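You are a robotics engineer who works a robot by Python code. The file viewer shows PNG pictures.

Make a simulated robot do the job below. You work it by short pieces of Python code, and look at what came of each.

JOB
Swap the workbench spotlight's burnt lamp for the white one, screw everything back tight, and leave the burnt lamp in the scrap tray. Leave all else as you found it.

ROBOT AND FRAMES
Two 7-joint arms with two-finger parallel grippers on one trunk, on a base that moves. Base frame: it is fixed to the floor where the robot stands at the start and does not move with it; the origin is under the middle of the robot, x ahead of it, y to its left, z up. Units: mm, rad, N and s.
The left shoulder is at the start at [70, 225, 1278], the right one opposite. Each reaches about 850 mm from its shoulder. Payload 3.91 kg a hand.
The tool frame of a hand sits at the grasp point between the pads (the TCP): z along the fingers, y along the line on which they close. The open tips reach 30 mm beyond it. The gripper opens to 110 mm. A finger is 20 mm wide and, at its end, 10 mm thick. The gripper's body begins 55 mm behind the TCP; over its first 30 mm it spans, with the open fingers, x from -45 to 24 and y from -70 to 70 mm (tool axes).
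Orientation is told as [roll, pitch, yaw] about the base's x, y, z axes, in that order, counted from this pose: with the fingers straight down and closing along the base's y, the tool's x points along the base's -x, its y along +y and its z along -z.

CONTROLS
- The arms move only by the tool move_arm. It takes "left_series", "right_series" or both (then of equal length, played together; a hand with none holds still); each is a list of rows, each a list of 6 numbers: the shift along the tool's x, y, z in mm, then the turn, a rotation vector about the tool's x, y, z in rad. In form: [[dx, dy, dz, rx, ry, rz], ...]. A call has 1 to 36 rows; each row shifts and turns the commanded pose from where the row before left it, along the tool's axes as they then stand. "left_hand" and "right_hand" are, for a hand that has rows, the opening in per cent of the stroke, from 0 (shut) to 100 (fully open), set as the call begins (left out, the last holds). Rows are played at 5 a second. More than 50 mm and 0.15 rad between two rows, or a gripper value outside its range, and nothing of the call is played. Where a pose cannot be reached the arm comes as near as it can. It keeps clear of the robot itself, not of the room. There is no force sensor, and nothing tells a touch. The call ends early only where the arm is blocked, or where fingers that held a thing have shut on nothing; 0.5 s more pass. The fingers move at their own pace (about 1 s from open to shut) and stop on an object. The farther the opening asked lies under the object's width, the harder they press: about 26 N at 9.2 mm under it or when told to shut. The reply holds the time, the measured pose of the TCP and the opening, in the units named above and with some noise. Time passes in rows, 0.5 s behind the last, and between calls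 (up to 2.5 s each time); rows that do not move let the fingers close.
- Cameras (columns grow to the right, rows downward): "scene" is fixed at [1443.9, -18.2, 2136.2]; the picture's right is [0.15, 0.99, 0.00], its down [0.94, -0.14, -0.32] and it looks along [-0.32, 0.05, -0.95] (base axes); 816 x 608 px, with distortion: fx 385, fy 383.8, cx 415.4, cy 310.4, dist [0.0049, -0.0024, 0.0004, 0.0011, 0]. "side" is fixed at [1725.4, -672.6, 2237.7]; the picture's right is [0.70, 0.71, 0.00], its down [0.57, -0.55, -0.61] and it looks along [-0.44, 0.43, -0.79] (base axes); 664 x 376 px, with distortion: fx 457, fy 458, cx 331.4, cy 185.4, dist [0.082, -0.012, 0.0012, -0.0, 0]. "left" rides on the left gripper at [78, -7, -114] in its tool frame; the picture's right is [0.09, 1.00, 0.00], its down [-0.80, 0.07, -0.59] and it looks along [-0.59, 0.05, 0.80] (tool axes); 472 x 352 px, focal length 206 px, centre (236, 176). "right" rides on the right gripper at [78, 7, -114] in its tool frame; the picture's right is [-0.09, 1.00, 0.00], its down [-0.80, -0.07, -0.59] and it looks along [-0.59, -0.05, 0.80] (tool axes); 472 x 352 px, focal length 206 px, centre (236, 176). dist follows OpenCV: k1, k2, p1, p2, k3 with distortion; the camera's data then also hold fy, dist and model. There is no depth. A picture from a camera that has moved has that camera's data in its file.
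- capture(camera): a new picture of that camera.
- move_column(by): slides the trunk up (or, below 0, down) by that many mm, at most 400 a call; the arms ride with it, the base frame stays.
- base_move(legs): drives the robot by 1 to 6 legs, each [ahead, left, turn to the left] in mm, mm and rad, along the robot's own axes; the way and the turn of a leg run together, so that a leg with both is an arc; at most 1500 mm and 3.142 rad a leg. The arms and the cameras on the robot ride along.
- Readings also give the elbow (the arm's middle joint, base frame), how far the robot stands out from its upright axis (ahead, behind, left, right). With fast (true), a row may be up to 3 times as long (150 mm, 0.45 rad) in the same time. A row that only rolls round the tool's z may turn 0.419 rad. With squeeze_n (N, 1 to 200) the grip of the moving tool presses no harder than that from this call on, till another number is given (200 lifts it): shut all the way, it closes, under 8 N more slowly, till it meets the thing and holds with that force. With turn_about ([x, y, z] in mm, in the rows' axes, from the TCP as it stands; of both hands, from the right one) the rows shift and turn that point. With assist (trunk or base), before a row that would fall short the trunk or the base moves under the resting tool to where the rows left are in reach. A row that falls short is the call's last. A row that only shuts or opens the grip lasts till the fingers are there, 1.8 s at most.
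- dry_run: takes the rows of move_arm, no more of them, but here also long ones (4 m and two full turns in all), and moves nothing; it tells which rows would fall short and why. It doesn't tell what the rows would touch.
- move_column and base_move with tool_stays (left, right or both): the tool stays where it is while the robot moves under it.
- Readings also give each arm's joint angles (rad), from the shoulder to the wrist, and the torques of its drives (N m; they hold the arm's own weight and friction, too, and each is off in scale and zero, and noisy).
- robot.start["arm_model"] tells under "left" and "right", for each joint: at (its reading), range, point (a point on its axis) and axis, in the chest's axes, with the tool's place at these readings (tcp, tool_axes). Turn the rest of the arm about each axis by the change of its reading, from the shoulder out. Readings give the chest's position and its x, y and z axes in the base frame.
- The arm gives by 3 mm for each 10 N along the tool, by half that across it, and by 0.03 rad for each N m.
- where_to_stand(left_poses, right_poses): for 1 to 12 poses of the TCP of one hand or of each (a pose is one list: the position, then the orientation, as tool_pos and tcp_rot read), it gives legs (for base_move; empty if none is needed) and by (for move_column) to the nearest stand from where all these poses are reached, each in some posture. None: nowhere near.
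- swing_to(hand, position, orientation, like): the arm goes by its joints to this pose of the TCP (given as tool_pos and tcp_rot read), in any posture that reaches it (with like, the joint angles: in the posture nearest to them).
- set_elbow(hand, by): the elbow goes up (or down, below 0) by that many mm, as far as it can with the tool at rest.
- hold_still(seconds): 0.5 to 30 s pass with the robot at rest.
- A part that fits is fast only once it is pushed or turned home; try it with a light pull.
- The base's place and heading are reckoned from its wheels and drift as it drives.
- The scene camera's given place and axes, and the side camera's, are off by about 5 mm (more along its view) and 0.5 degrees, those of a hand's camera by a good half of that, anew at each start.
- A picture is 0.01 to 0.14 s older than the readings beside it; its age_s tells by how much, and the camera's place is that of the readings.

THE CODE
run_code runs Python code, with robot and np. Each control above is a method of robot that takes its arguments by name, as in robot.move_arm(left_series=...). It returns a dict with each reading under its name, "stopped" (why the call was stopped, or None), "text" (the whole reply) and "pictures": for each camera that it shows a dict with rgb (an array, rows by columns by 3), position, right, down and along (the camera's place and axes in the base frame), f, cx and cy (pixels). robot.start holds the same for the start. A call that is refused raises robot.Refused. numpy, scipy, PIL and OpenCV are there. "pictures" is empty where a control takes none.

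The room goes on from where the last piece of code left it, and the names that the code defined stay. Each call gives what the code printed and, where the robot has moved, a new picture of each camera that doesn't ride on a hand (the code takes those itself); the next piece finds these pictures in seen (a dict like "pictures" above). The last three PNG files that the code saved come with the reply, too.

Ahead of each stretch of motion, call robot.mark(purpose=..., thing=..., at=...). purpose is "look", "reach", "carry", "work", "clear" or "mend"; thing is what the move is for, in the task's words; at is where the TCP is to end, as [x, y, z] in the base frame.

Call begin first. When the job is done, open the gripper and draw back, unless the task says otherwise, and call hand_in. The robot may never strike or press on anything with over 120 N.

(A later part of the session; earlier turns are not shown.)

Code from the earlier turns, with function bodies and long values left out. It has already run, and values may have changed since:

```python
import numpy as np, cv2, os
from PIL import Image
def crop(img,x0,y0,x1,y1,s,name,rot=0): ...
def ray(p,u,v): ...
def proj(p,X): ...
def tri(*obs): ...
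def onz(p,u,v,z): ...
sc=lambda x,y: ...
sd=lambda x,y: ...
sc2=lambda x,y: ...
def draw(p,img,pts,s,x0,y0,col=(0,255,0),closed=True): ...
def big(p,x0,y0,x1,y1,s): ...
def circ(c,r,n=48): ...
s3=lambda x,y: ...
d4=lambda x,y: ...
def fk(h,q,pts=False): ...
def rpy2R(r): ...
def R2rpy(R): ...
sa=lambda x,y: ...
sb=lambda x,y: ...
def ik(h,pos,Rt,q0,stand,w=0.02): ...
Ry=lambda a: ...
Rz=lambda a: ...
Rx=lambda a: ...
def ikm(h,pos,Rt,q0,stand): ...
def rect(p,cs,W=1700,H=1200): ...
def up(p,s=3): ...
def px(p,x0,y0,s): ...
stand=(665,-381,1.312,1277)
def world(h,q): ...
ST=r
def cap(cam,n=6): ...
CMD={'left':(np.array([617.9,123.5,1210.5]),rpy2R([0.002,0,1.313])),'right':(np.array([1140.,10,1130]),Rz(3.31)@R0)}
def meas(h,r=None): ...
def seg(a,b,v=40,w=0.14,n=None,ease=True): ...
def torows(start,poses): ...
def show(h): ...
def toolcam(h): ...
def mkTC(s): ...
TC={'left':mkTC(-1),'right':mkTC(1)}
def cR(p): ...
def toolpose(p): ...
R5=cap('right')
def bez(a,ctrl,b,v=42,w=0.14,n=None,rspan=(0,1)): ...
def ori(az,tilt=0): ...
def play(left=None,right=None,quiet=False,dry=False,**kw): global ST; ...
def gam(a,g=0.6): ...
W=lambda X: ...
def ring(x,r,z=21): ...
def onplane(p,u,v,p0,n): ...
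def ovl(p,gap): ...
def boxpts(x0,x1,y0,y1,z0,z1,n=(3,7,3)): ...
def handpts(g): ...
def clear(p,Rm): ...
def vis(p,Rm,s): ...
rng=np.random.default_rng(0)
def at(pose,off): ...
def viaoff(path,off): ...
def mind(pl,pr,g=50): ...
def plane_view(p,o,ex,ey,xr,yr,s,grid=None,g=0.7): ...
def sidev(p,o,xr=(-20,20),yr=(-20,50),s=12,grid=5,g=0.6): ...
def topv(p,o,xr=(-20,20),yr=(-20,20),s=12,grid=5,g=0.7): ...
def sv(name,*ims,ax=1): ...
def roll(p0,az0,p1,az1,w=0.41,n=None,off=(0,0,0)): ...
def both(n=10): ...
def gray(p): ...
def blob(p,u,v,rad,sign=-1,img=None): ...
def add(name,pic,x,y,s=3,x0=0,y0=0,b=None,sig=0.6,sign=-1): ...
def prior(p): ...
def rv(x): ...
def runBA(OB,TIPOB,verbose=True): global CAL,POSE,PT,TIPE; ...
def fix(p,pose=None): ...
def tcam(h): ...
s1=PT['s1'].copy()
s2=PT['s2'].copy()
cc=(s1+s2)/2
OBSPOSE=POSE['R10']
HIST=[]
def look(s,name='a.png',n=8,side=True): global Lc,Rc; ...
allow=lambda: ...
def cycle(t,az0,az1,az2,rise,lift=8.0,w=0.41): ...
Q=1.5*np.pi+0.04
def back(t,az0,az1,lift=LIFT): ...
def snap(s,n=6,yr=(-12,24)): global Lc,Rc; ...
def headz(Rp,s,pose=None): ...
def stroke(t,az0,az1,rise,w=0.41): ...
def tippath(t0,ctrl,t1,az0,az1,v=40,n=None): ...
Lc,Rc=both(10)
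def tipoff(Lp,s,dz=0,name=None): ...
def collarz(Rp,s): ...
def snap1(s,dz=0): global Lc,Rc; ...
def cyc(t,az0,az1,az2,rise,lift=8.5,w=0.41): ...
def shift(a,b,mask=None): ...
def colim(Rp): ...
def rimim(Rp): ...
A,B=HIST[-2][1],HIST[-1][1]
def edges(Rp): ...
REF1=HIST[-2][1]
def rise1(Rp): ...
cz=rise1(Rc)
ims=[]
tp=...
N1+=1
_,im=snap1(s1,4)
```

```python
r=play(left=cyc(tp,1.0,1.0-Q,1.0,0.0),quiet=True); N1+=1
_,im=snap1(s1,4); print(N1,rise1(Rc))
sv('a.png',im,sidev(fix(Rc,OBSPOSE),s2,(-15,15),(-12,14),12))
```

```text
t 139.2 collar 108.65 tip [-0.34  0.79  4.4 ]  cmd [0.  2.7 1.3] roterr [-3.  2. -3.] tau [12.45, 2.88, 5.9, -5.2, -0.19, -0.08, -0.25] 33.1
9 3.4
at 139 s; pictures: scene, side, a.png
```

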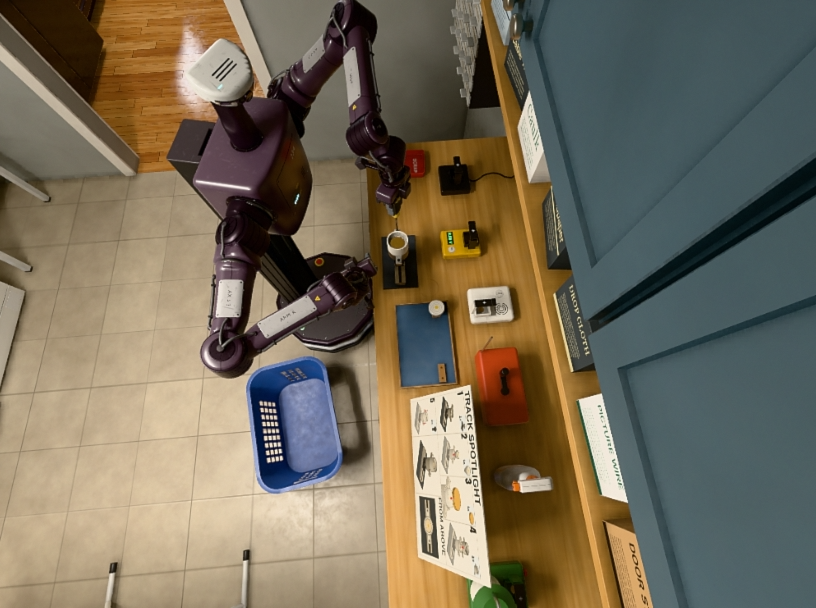

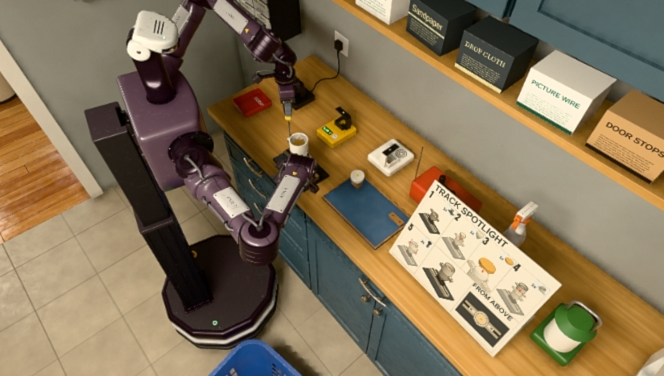

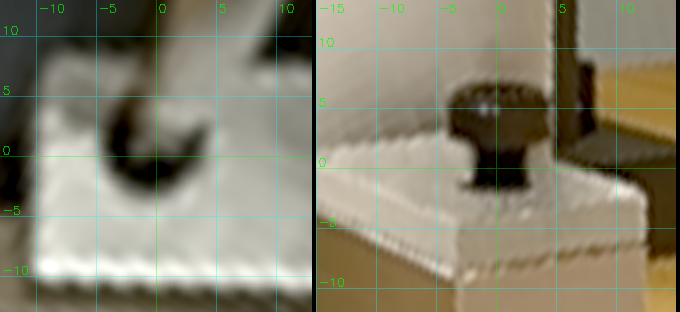

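```python
drvpts=np.vstack([circ([0,0,z],17 if z<63 else 3,7) for z in np.arange(-31,160,10)])
LP=np.vstack([handpts(33),drvpts])
def boxd(X,lo,hi): return np.linalg.norm(np.maximum(np.maximum(np.array(lo)-X,X-np.array(hi)),0),axis=1).min()
def cyld(X,c,rad,z0,z1): return np.hypot(np.maximum(np.linalg.norm(X[:,:2]-np.array(c)[:2],axis=1)-rad,0),np.maximum(np.maximum(z0-X[:,2],X[:,2]-z1),0)).min()
def roomd(X):
    return min(boxd(X,(310,-110,0),(2000,560,925)),boxd(X,(730,-48,0),(935,80,950)),boxd(X,(730,160,0),(860,310,955)),boxd(X,(750,225,0),(850,300,1020)),boxd(X,(480,185,0),(600,310,1015)),boxd(X,(375,25,0),(505,175,950)),boxd(X,(330,290,1380),(2000,600,2000)))
def clearL(p,Rm):
    X=LP@Rm.T+p
    return min(roomd(X),cyld(X,cc,65,950,1100),cyld(X,cc,82,1100,1500))
def visL(p,Rm):
    t=TC['left']; cam=p+Rm@t['position']; d=cam-cc
    el=np.arcsin(d[2]/np.linalg.norm(d)); az=np.arctan2(-d[1],-d[0])
    if not(0.25<el<0.6 and 0.3<abs(az)<0.85): return 0
    for s in(cc+[0,0,-20],cc+[0,0,55],s1,s2,cc+[0,35,20],cc+[0,-35,20]):
        c=cR(t).T@(Rm.T@(s-p)-t['position'])
        if c[2]<20: return 0
        u=235.5+206*c[0]/c[2]; v=175.5+206*c[1]/c[2]
        if not(8<u<464 and 8<v<192): return 0
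        if abs(u-238)<(62 if v>118 else 12): return 0
    c=cR(t).T@(Rm.T@(cc-p)-t['position'])
    return 206/c[2]*np.sqrt(np.linalg.norm(c)/c[2])
res=[]
for i in range(150000):
    x=rng.uniform([580,-170,1070,-0.8,0.2,-1.0],[740,170,1180,2.2,1.5,1.0]); Rm=ori(x[3],x[4])@Rz(x[5]); x[:3]-=Rm@TC['left']['position']
    v=visL(x[:3],Rm)
    if v>0.9 and clearL(x[:3],Rm)>35: res.append((v,x))
print(len(res)); qn=np.array(ST['left_joint angles']); n=0
for v,x in sorted(res,key=lambda a:-a[0])[:150]:
    q,m=ikm('left',x[:3],ori(x[3],x[4])@Rz(x[5]),qn,stand)
    if m>0.1 and abs(q[6])<2.9:
        Rm=ori(x[3],x[4])@Rz(x[5]); print(round(v,2),x,q,m,x[:3]+Rm@TC['left']['position']); n+=1
        if n>9: break
```

```text
333
1.3 [ 748.78  163.43 1091.75    0.01    0.94   -0.31] [ 1.6   0.92 -1.69  1.78 -0.58  0.35  1.6 ] 0.73 [ 614.46  131.83 1101.13]
1.2 [ 747.35  150.03 1135.95    0.35    1.08    0.52] [ 1.61  1.07 -1.69  2.07 -0.41 -0.05  1.05] 0.44 [ 610.23  134.72 1126.4 ]
1.18 [ 741.18  141.97 1148.28    0.27    1.29    0.64] [ 1.52  1.16 -1.71  2.09 -0.15  0.08  0.79] 0.42 [ 606.77  147.34 1116.14]
1.17 [ 727.03  173.05 1119.25    0.01    1.06   -0.16] [ 1.66  1.02 -1.77  1.8  -0.43  0.45  1.48] 0.71 [ 590.73  152.05 1108.88]
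1.16 [ 673.88  -15.29 1114.22   -0.68    0.61    0.86] [ 2.05  0.98 -1.92  2.19 -0.95  0.66  0.13] 0.33 [ 621.62   97.42 1175.  ]
1.15 [ 750.45  171.69 1132.52    0.14    0.8     0.07] [ 1.87  0.85 -1.84  1.81 -0.67  0.3   1.47] 0.7 [ 615.52  151.47 1155.19]
1.14 [ 734.38  141.63 1172.3     0.39    0.98    0.46] [ 1.9   1.06 -1.81  2.12 -0.57 -0.01  1.32] 0.4 [ 598.45  116.24 1175.2 ]
1.14 [ 727.96  141.51 1143.98    0.24    0.88    0.02] [ 1.83  1.03 -1.77  2.03 -0.64  0.15  1.6 ] 0.49 [ 595.56  103.3  1155.71]
1.13 [ 652.88  -21.66 1101.8    -0.76    0.66    0.61] [ 2.03  1.04 -1.95  2.19 -0.97  0.7   0.23] 0.32 [ 589.57   91.31 1150.35]
1.12 [ 729.98  140.98 1149.8     0.57    0.96    0.64] [ 1.91  1.04 -1.86  2.19 -0.58 -0.23  1.28] 0.33 [ 596.93  104.69 1160.21]
at 139 s; pictures: none, as the robot has not moved
```

```python
LW=(np.array([745,160,1118.]),ori(0.03,0.92)@Rz(-0.2)); print(visL(*LW),clearL(*LW),at(LW,TIPE)[0])
t0=at(CMD['left'],TIPE); t0u=(t0[0]+[0,0,14],t0[1])
pl=viaoff(seg(t0,t0u,n=2,ease=False)+bez(t0u,[t0u[0]+[-8,5,30],(770,150,1060)],at(LW,TIPE)),TIPE)
AZC=np.arctan2(*(s2-s1)[[1,0]])+np.pi; print(AZC,cc)
PRE=(np.array([cc[0],cc[1],1135.]),ori(AZC))
pr=bez(CMD['right'],[(885,-95,1150)],PRE); pr=[CMD['right']]*(len(pl)-len(pr)+3)+pr
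pll=pl+[pl[-1]]*(len(pr)-len(pl))
print([mind(a,b,86) for a,b in zip(pll,pr)])
print([round(cyld(LP@a[1].T+a[0],cc,34,950,1073)) for a in pl],[round(roomd(LP@a[1].T+a[0])) for a in pl],[round(cyld(handpts(86)@a[1].T+a[0],cc,34,950,1073)) for a in pr])
rows=np.array(torows(CMD['left'],pll)); print(np.linalg.norm(rows[:,:3],axis=1).max(),np.linalg.norm(rows[:,3:],axis=1).max())
play(left=pl,right=pr,dry=True)
```

```text
1.2109282461367994 50.33837914348581 [ 870.8   164.83 1020.98]
3.0922611276943246 [ 832.38   16.06 1033.77]
[104, 104, 111, 123, 139, 155, 169, 180, 188, 182, 167, 148, 127, 106, 89, 77]
[14, 14, 17, 23, 33, 45, 59, 73, 86, 96, 101, 102, 102] [92, 99, 108, 113, 114, 112, 109, 103, 88, 75, 66, 62, 61] [42, 42, 42, 42, 42, 42, 42, 40, 35, 28, 26, 31, 33, 33, 33, 32]
23.471360850682988 0.13406482586420645
16 every row is in reach
at 139 s; pictures: scene, side
```

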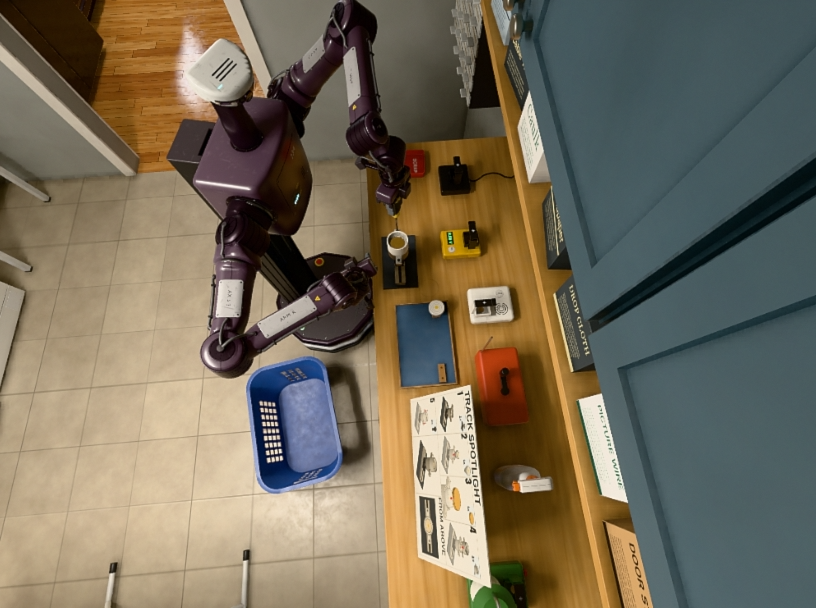

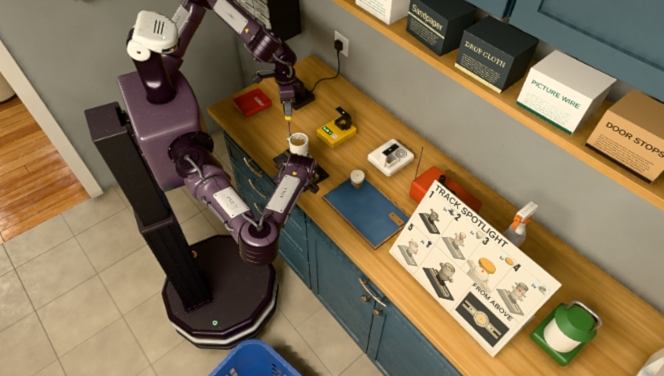

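```python
robot.mark(purpose='clear',thing='far screw',at=[float(x) for x in LW[0]])
r=play(left=pl[:2])
Lc=cap('left'); Lc['st']=ST
sv('a.png',topv(fix(Lc),s1+[0,0,4],(-15,15),(-15,15),14,5))
```

```text
left t 140.0 pos [ 783.6   18.6 1211. ] err [ 1.54 -2.63  2.8 ] rot err(mrad) [-3.  2. -3.] gap 33.1 
   q [2.44, 0.152, -1.932, 1.707, -1.239, 0.82, 2.791] tau [13.71, 3.16, 6.19, -6.65, -0.2, 0.11, -0.3]
at 140 s; pictures: scene, side, a.png
```

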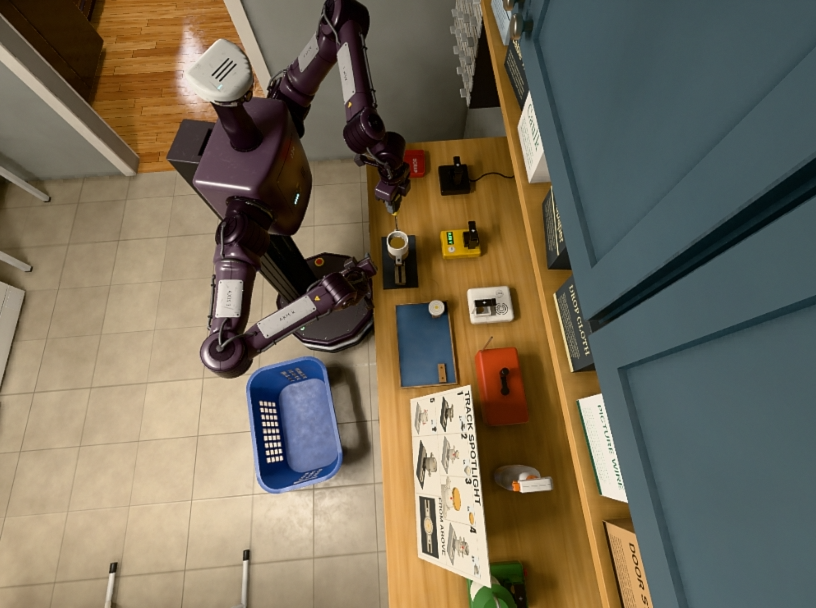

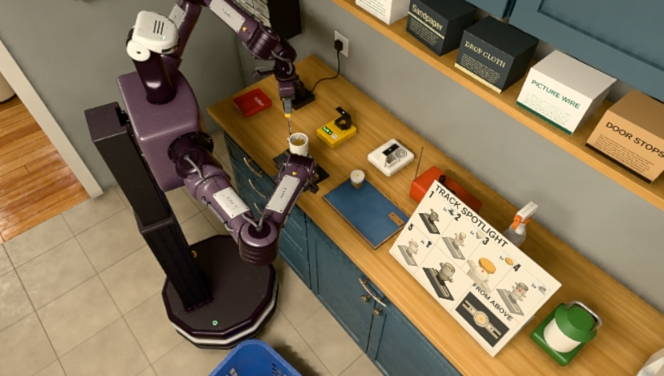

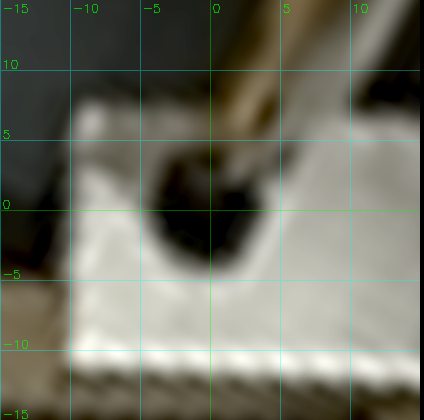

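```python
robot.mark(purpose='reach',thing='spotlight cap',at=[832,16,1078])
r=play(left=pl[2:],right=pr[2:],right_hand=80)
L11,R11=both(10)
Image.fromarray(up(L11)).save('a.png'); Image.fromarray(up(R11)).save('b.png')
sv('c.png',sidev(fix(L11),s1,(-60,30),(-25,50),9),topv(fix(R11),[cc[0],cc[1],1072],(-45,70),(-45,45),8))
```

```text
left t 143.9 pos [ 744.   158.  1119.1] err [-1.  -2.   1.1] rot err(mrad) [-2. -0. -4.] gap 33.1 
   q [2.011, 0.873, -2.14, 1.855, -0.332, 0.401, 1.721] tau [15.7, -2.04, 10.54, -2.33, 1.64, 0.01, -0.23]
right t 143.9 pos [ 830.5   17.7 1135. ] err [-1.88  1.64  0.  ] rot err(mrad) [-3.  1.  2.] gap 88.3 
   q [2.279, 0.386, -1.983, 1.904, -1.239, 0.574, 1.269] tau [14.52, 1.68, 6.71, -3.64, -0.16, 0.01, 0.04]
at 144 s; pictures: scene, side, a.png, b.png, c.png
```

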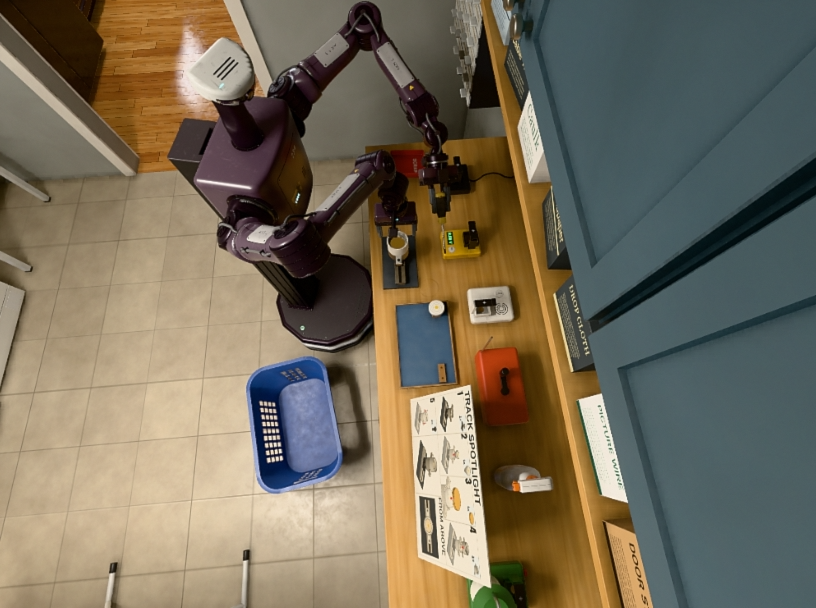

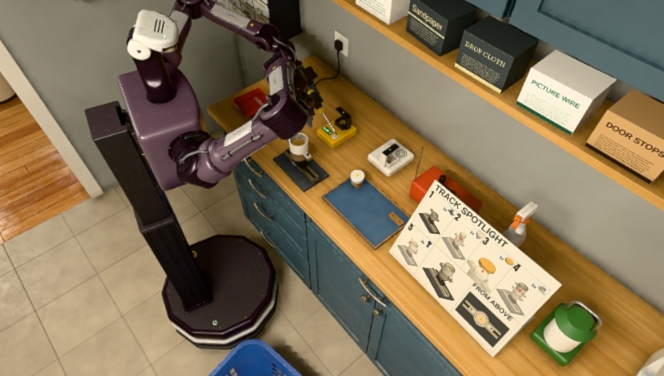

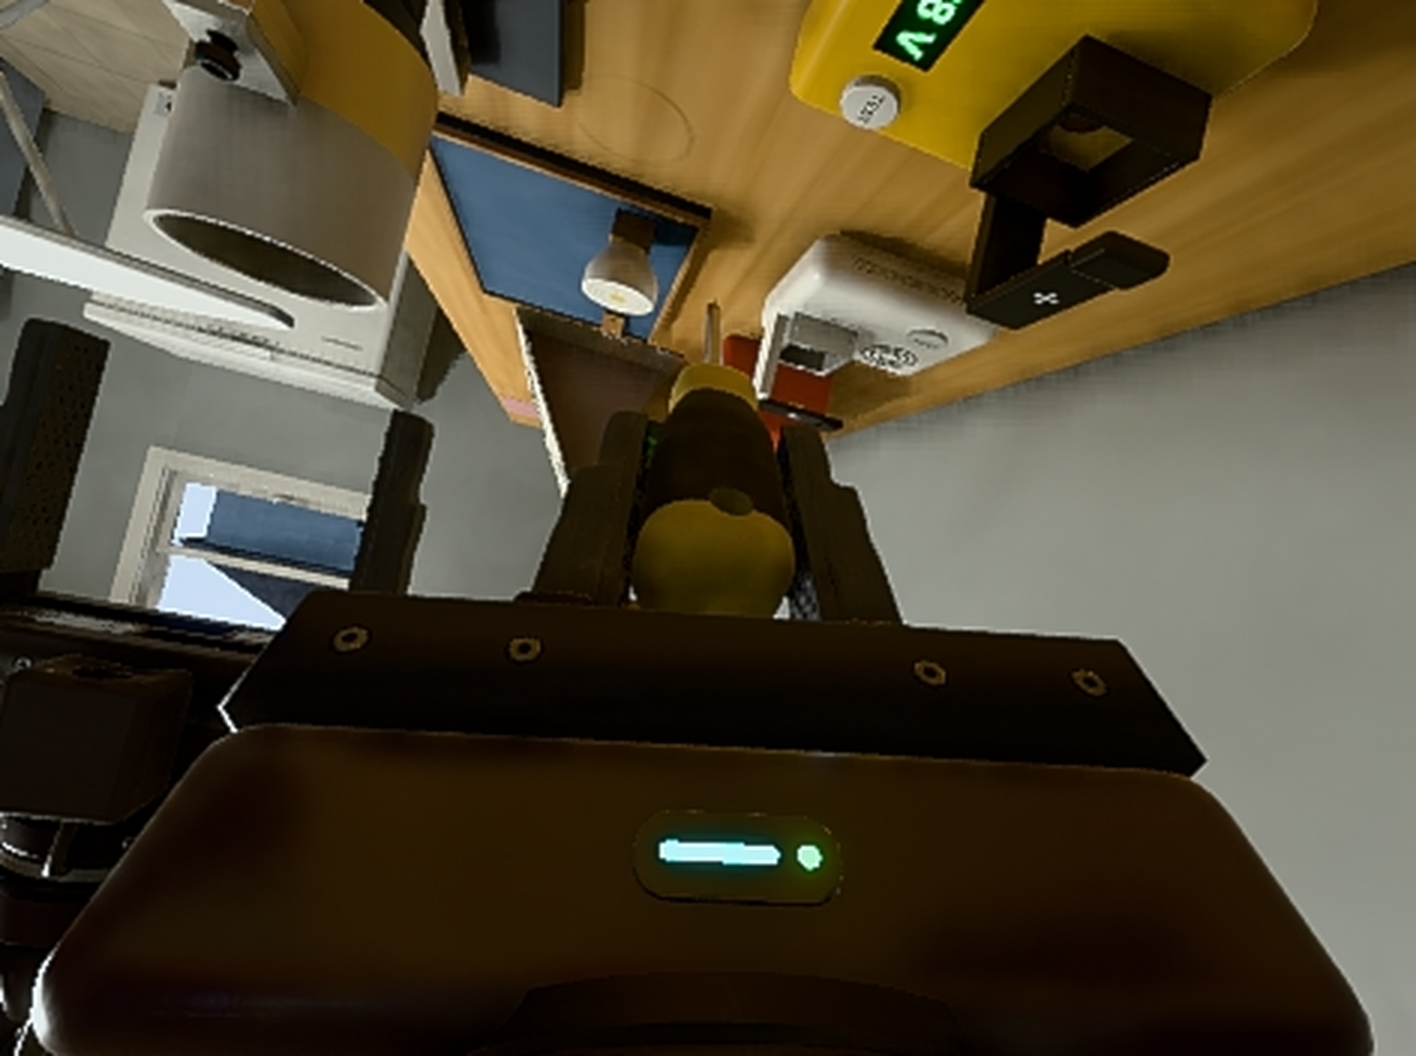

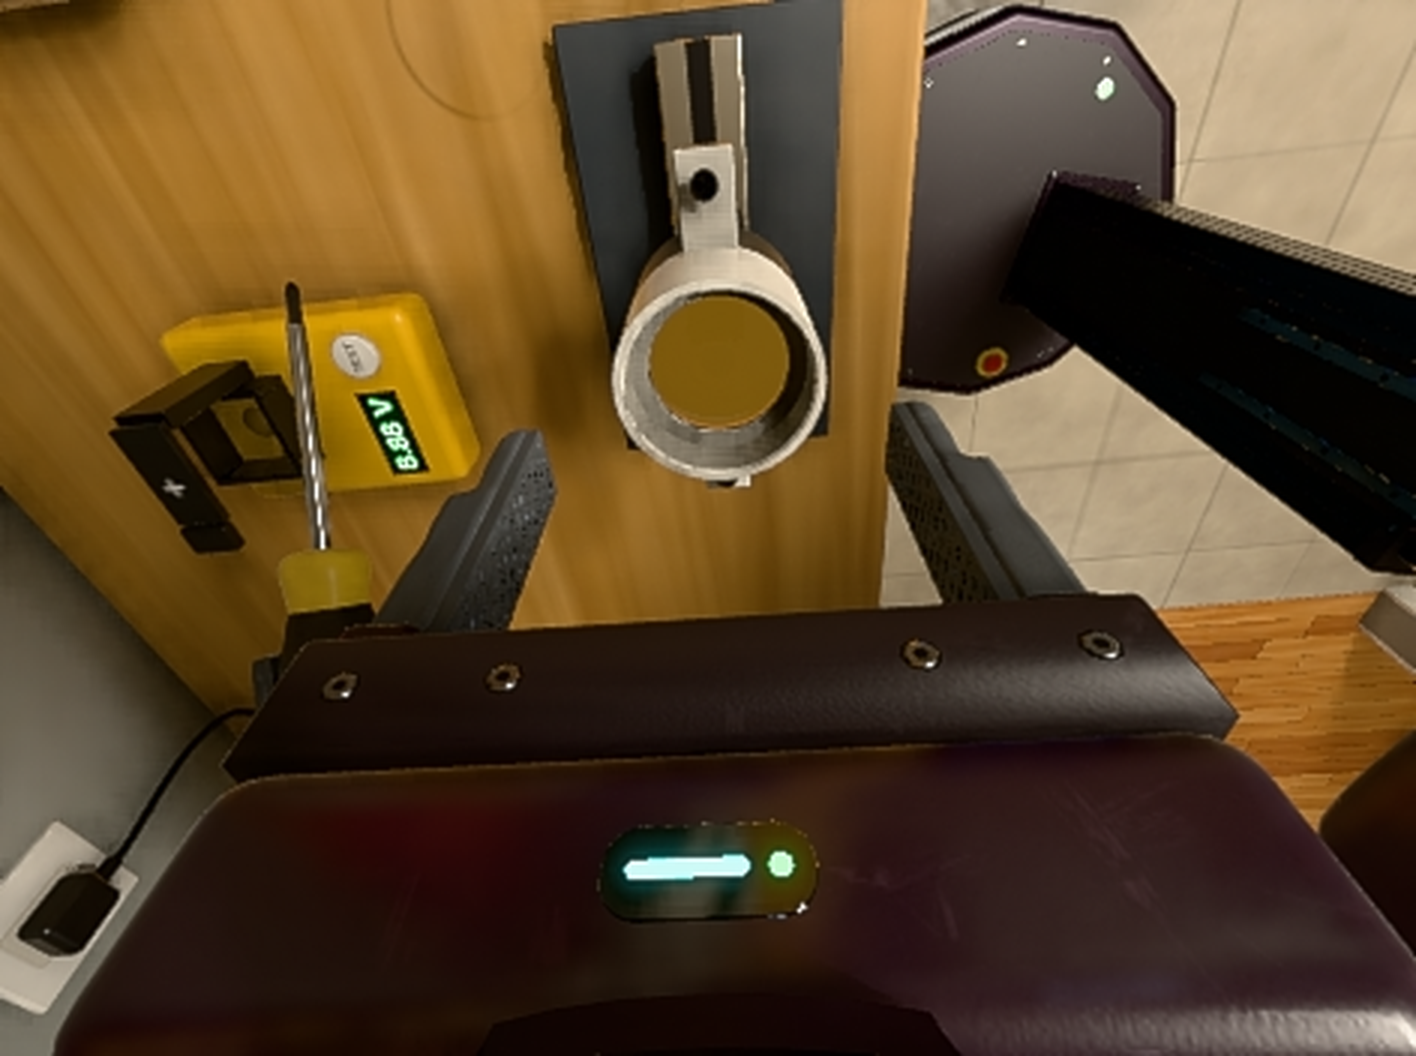

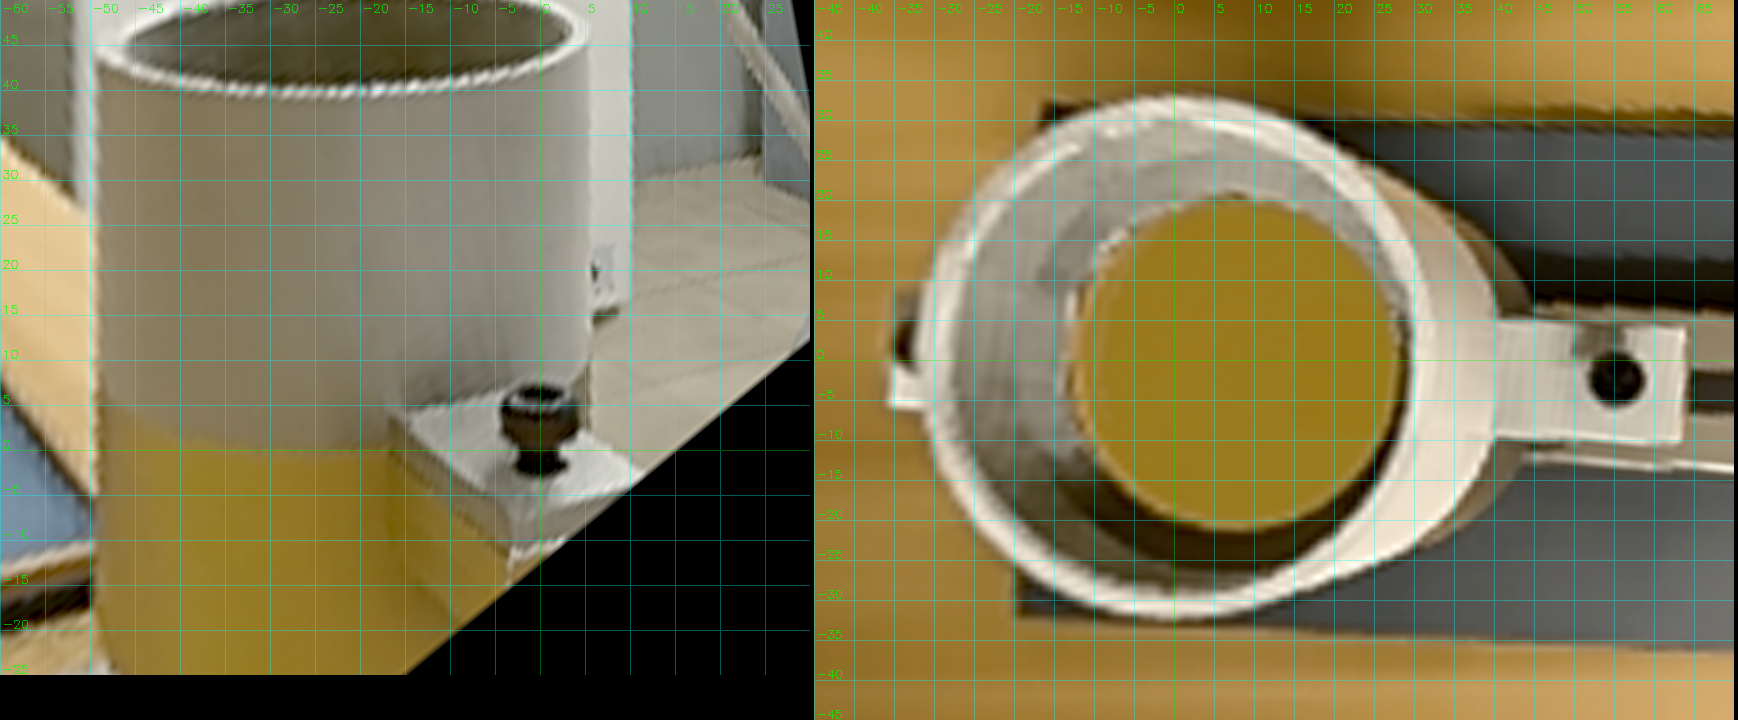

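```python
print(prior(R11)[0]-CMD['right'][0])
CAPG=(np.array([cc[0]+1.2,cc[1]-0.6,1078.]),ori(AZC))
r=play(right=seg(CMD['right'],CAPG,v=22))
L12,R12=both(4)
r=play(right=[CAPG],right_hand=0,squeeze_n=15)
L13,R13=both(8); print(prior(R12)[0],prior(R13)[0])
robot.mark(purpose='carry',thing='spotlight cap',at=[1120,50,980])
r=play(right=seg(CAPG,(CAPG[0]+[0,0,7],CAPG[1]),n=4,ease=False))
L14,R14=both(8)
LWP=prior(L11)
sv('a.png',*[sidev(fix(p,LWP),s1,(-65,20),(-25,60),9) for p in(L13,L14)])
sv('b.png',*[big(p,150,0,330,210,5) for p in(R13,R14)])
```

```text
[-1.56  1.97 -0.69]
right t 145.1 pos [ 834.2   14.1 1077.7] err [ 0.62 -1.36 -0.3 ] rot err(mrad) [-1.  0.  2.] gap 88.3 
   q [2.18, 0.382, -2.046, 1.941, -1.155, 0.44, 1.306] tau [14.83, 1.51, 6.31, -3.1, 0.0, -0.05, 0.08]
right t 147.1 pos [ 834.    14.1 1078.2] err [ 0.42 -1.36  0.2 ] rot err(mrad) [-1. -2.  1.] gap 64.0 
   q [2.178, 0.38, -2.044, 1.939, -1.159, 0.44, 1.306] tau [14.27, 0.05, 6.1, -3.47, -0.21, 0.06, 0.0]
[ 833.95   14.42 1076.68] [ 833.65   14.8  1078.06]
right t 148.2 pos [ 832.8   17.4 1086.1] err [-0.78  1.94  1.1 ] rot err(mrad) [-3. -3.  1.] gap 64.0 
   q [2.189, 0.379, -2.035, 1.93, -1.169, 0.457, 1.299] tau [15.74, 1.34, 6.42, -3.28, -0.13, 0.08, 0.03]
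at 148 s; pictures: scene, side, a.png, b.png
```

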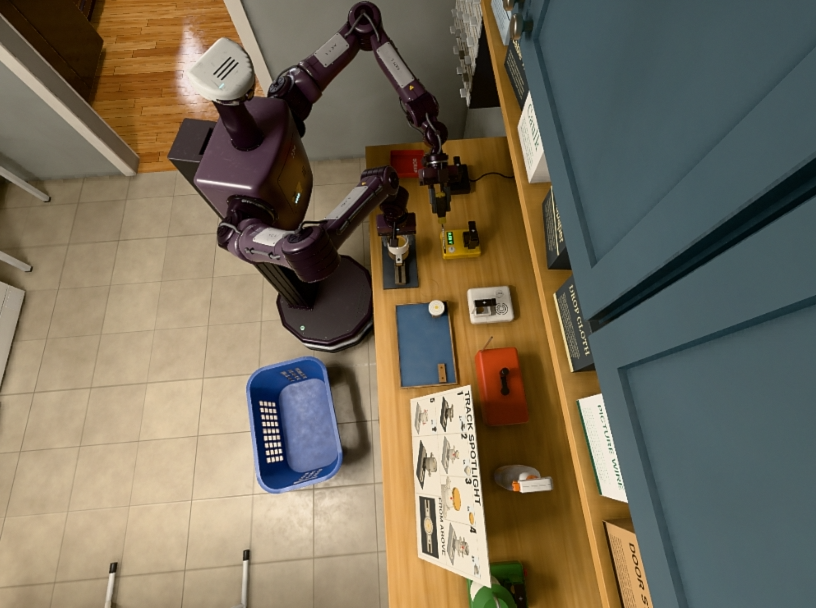

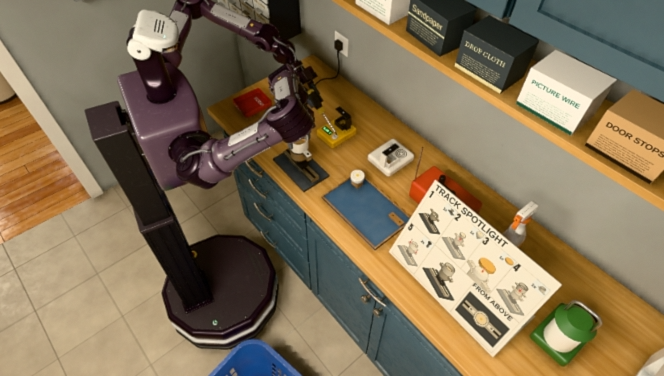

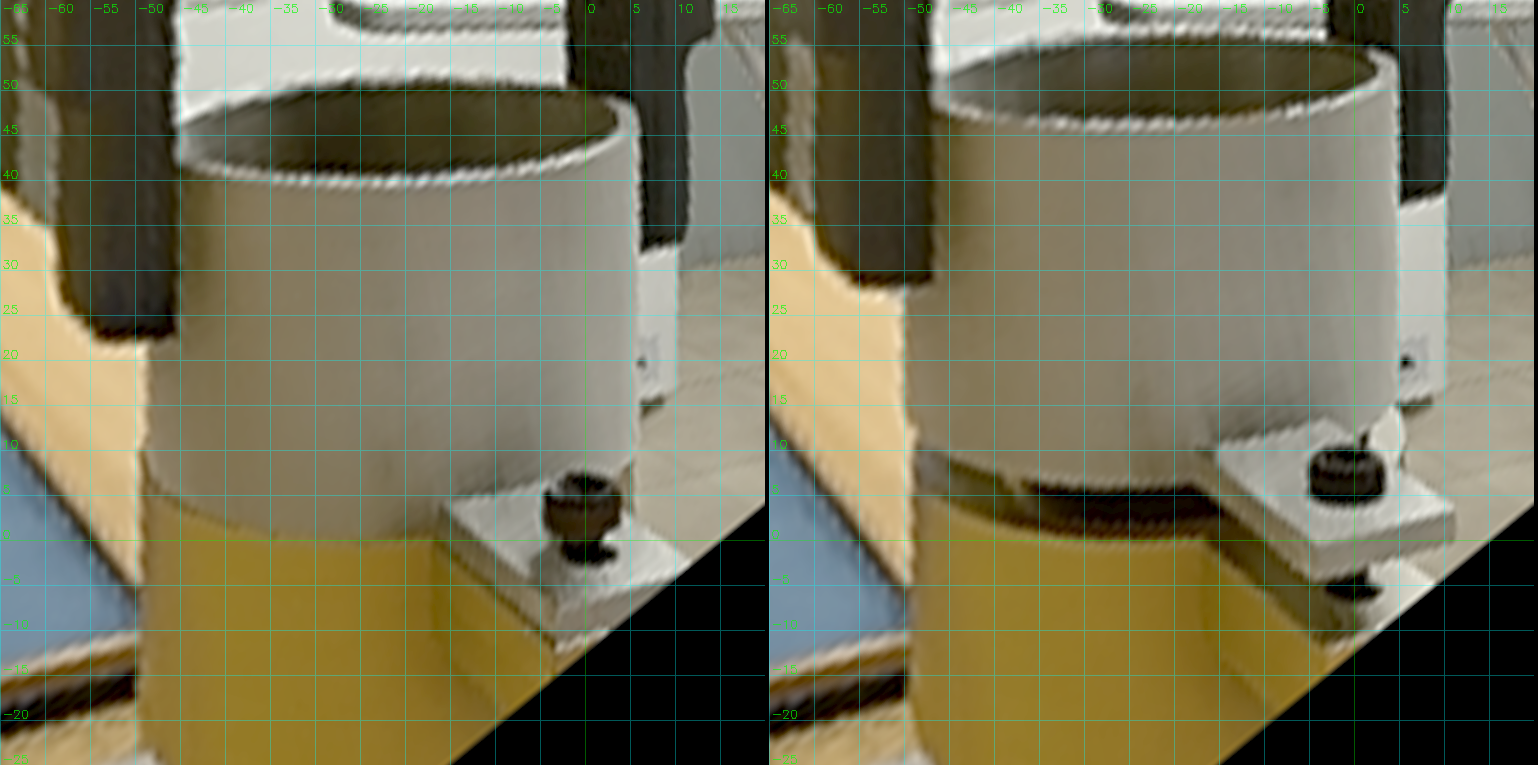

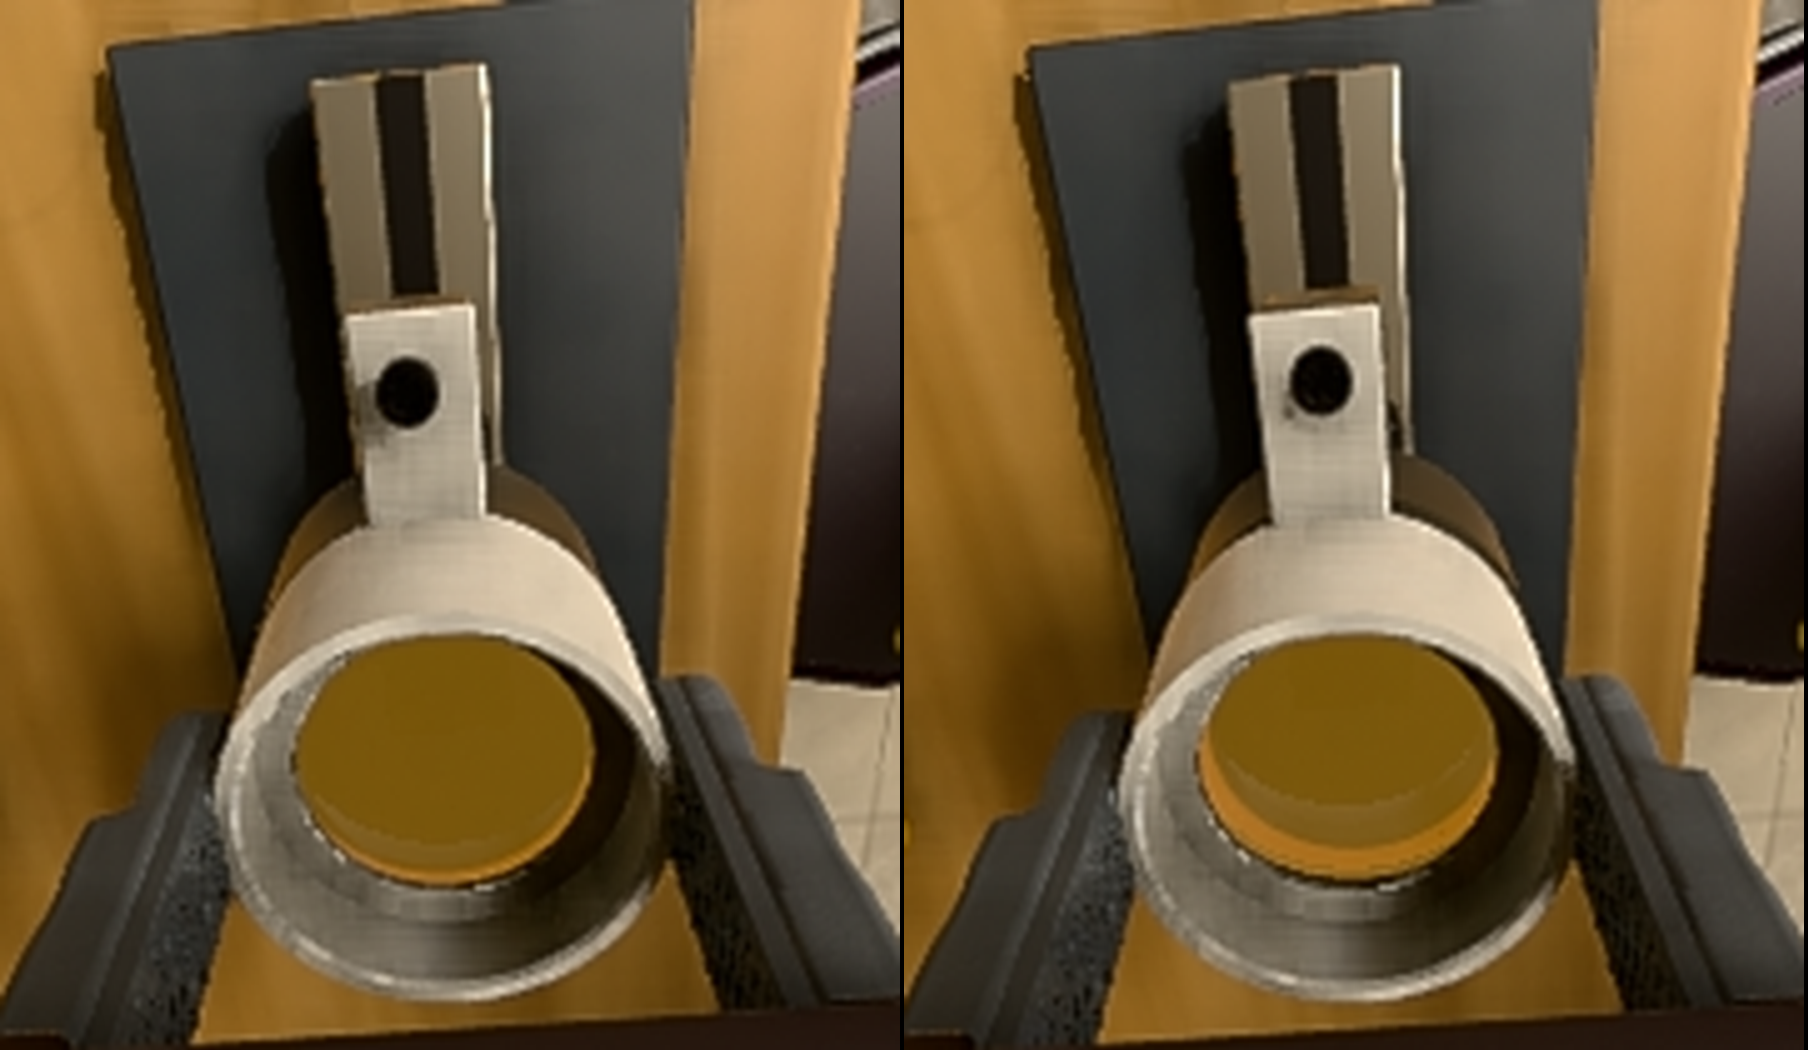

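```python
f5=fix(R5,POSE['R5']); k5=px(f5,0,0,3)
top=onz(*k5(278,184),929.2); o,d=ray(*k5(298,181)); print(top,o+d*(top[1]-o[1])/d[1])
p0=CMD['right'][0]; CAPD=np.array([1095,38.])
P=seg(CMD['right'],(p0+[0,-1,36],CAPG[1]),n=3,ease=False)
P+=bez(P[-1],[P[-1][0]+[0,0,35],(1000,25,1165),(1095,38,1110)],((*CAPD,1000),CAPG[1]),v=34)
print([(p[0]-[0,0,50]).round().tolist() for p in P])
r=play(right=P)
L15,R15=both(10)
Image.fromarray(up(R15)).save('a.png'); Image.fromarray(gam(big(L15,20,0,250,150,7),.7)).save('b.png')
```

```text
[1204.8  102.   929.2] [1204.37  102.    921.78]
[[834.0, 15.0, 1047.0], [834.0, 15.0, 1059.0], [834.0, 14.0, 1071.0], [843.0, 15.0, 1083.0], [863.0, 16.0, 1091.0], [889.0, 18.0, 1095.0], [918.0, 21.0, 1095.0], [949.0, 23.0, 1092.0], [981.0, 26.0, 1085.0], [1013.0, 29.0, 1073.0], [1041.0, 32.0, 1057.0], [1065.0, 34.0, 1036.0], [1081.0, 36.0, 1012.0], [1090.0, 37.0, 988.0], [1094.0, 38.0, 966.0], [1095.0, 38.0, 950.0]]
right t 152.8 pos [1094.5   37.2 1001.2] err [-0.5 -0.8  1.2] rot err(mrad) [-2. -2.  2.] gap 64.0 
   q [2.012, 0.838, -2.257, 1.618, -1.21, 0.271, 0.518] tau [16.71, -3.47, 7.3, -2.19, -0.23, 0.07, 0.05]
at 153 s; pictures: scene, side, a.png, b.png
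```

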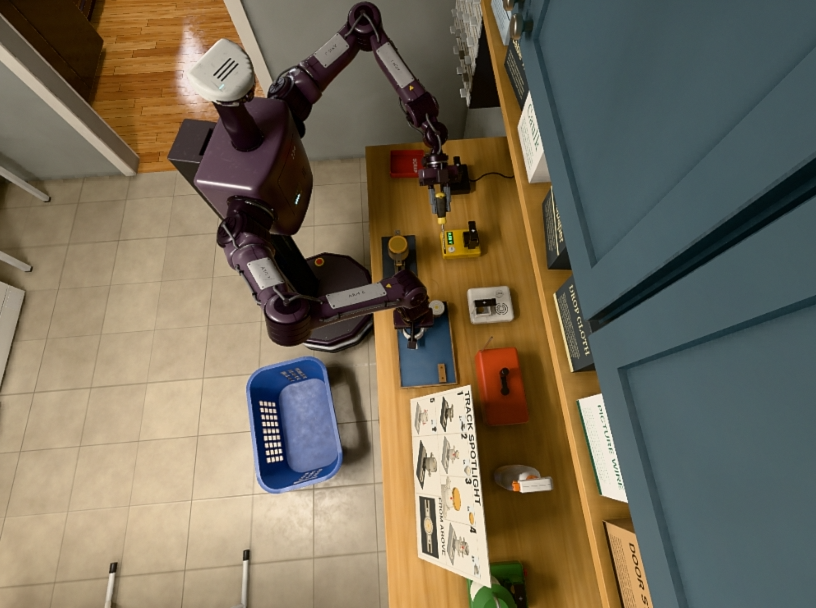

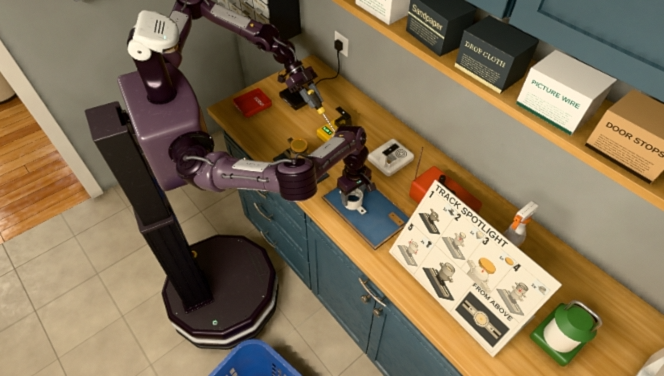

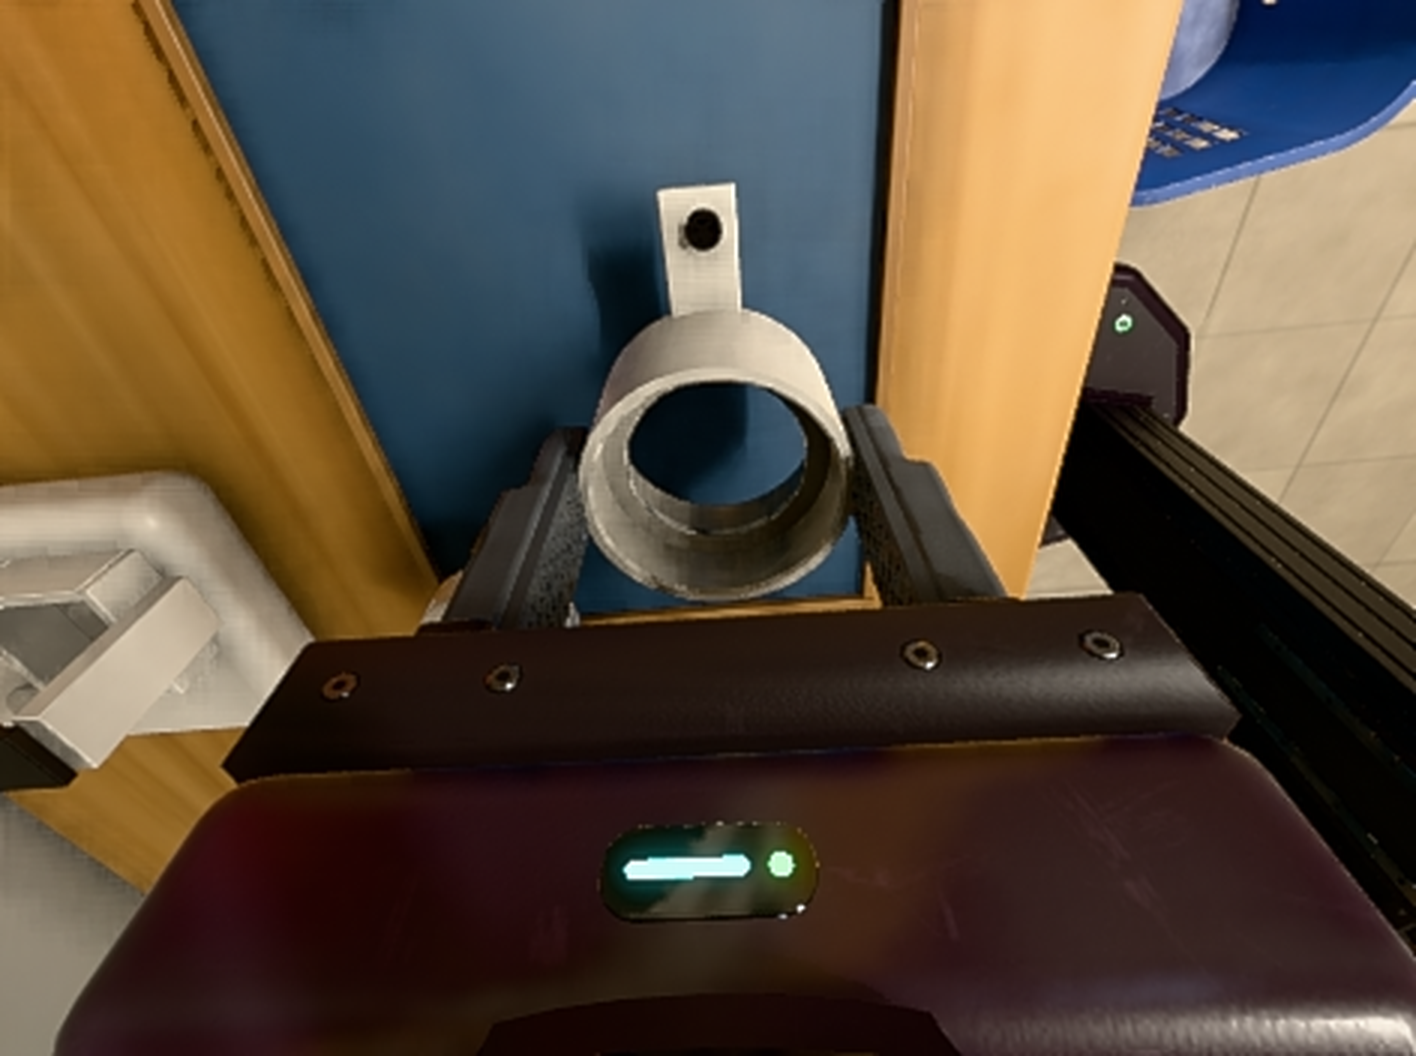

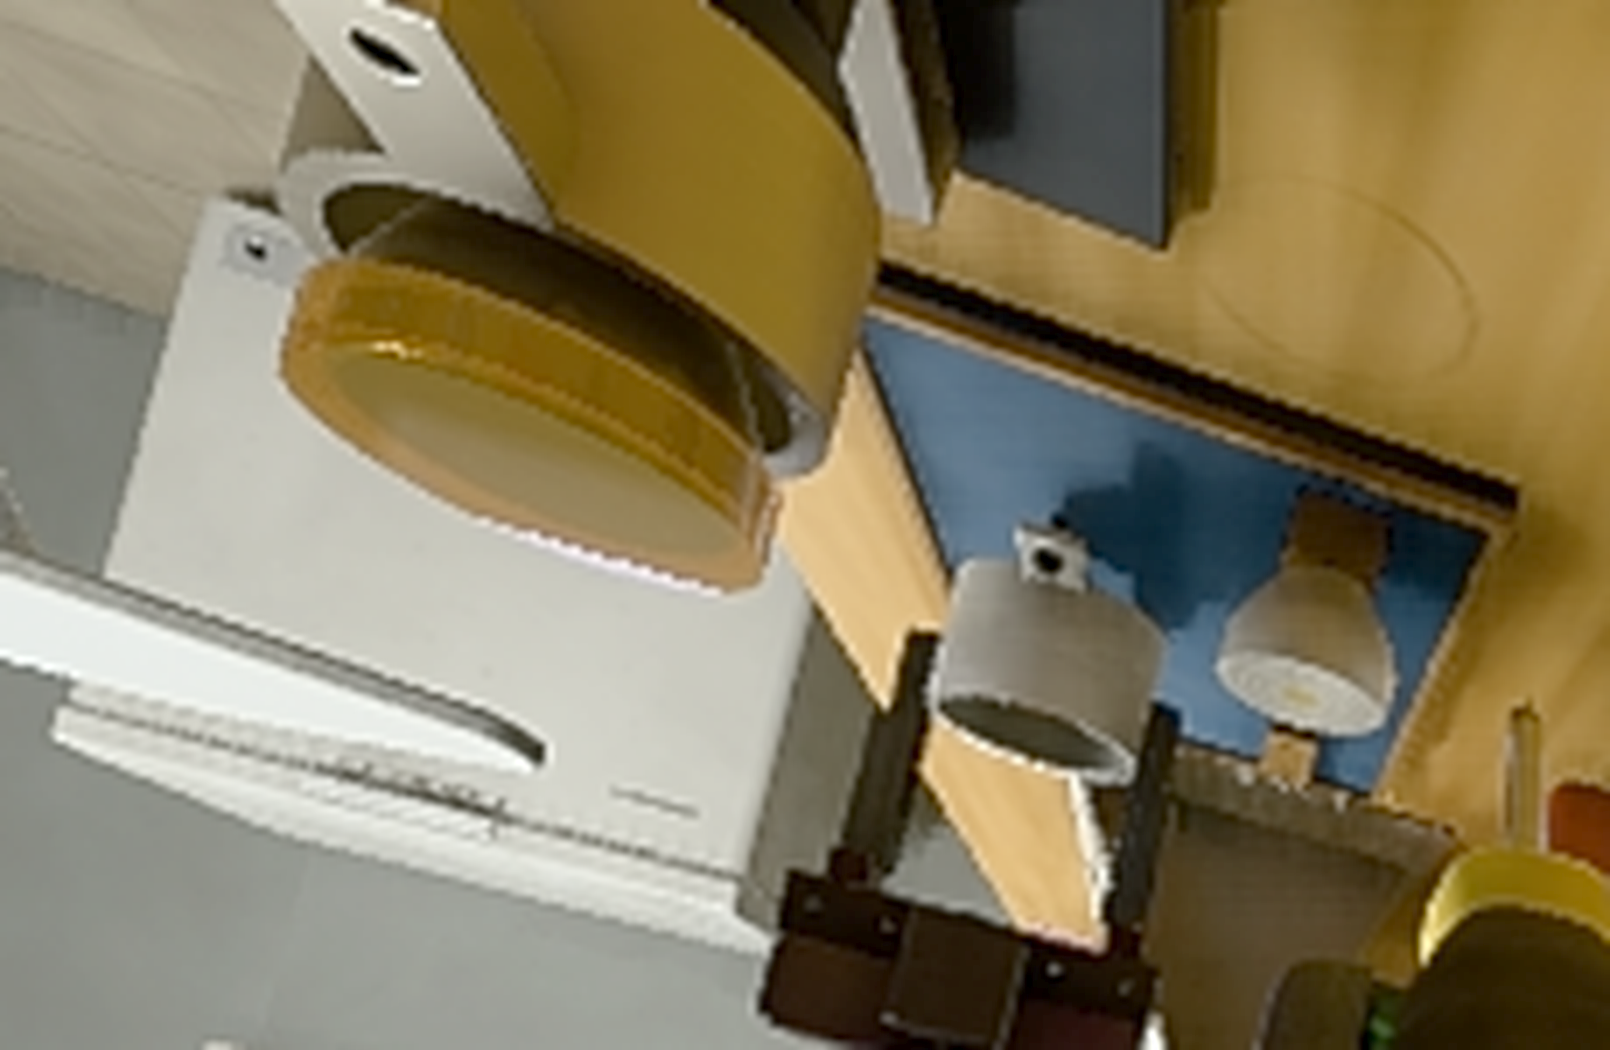

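```python
def vert(h,zs):
    p,Rm=CMD[h]; return [(np.array([p[0],p[1],z]),Rm) for z in zs]
r=play(right=vert('right',[990,982,977,974,972,970.8]))
L16,R16=both(8)
for p in (R13,R15,R16): print(np.round(blob(p,233.5,77,9),2))
print(prior(R16)[0])
sv('a.png',big(R16,190,40,290,140,6),gam(big(L16,140,45,210,115,9),.7))
f=fix(L15,LWP)
sv('b.png',sidev(f,cc,(-40,40),(-20,35),14))
```

```text
right t 154.3 pos [1094.4   39.3  972.2] err [-0.6  1.3  1.4] rot err(mrad) [-2. -2.  1.] gap 64.0 
   q [1.901, 0.845, -2.196, 1.578, -1.196, 0.211, 0.496] tau [12.3, -3.09, 5.51, -1.1, 0.77, 0.07, -0.04]
[230.22  78.43]
[233.42  76.43]
[233.17  79.63]
[1094.66   38.71  972.62]
at 154 s; pictures: scene, side, a.png, b.png
```

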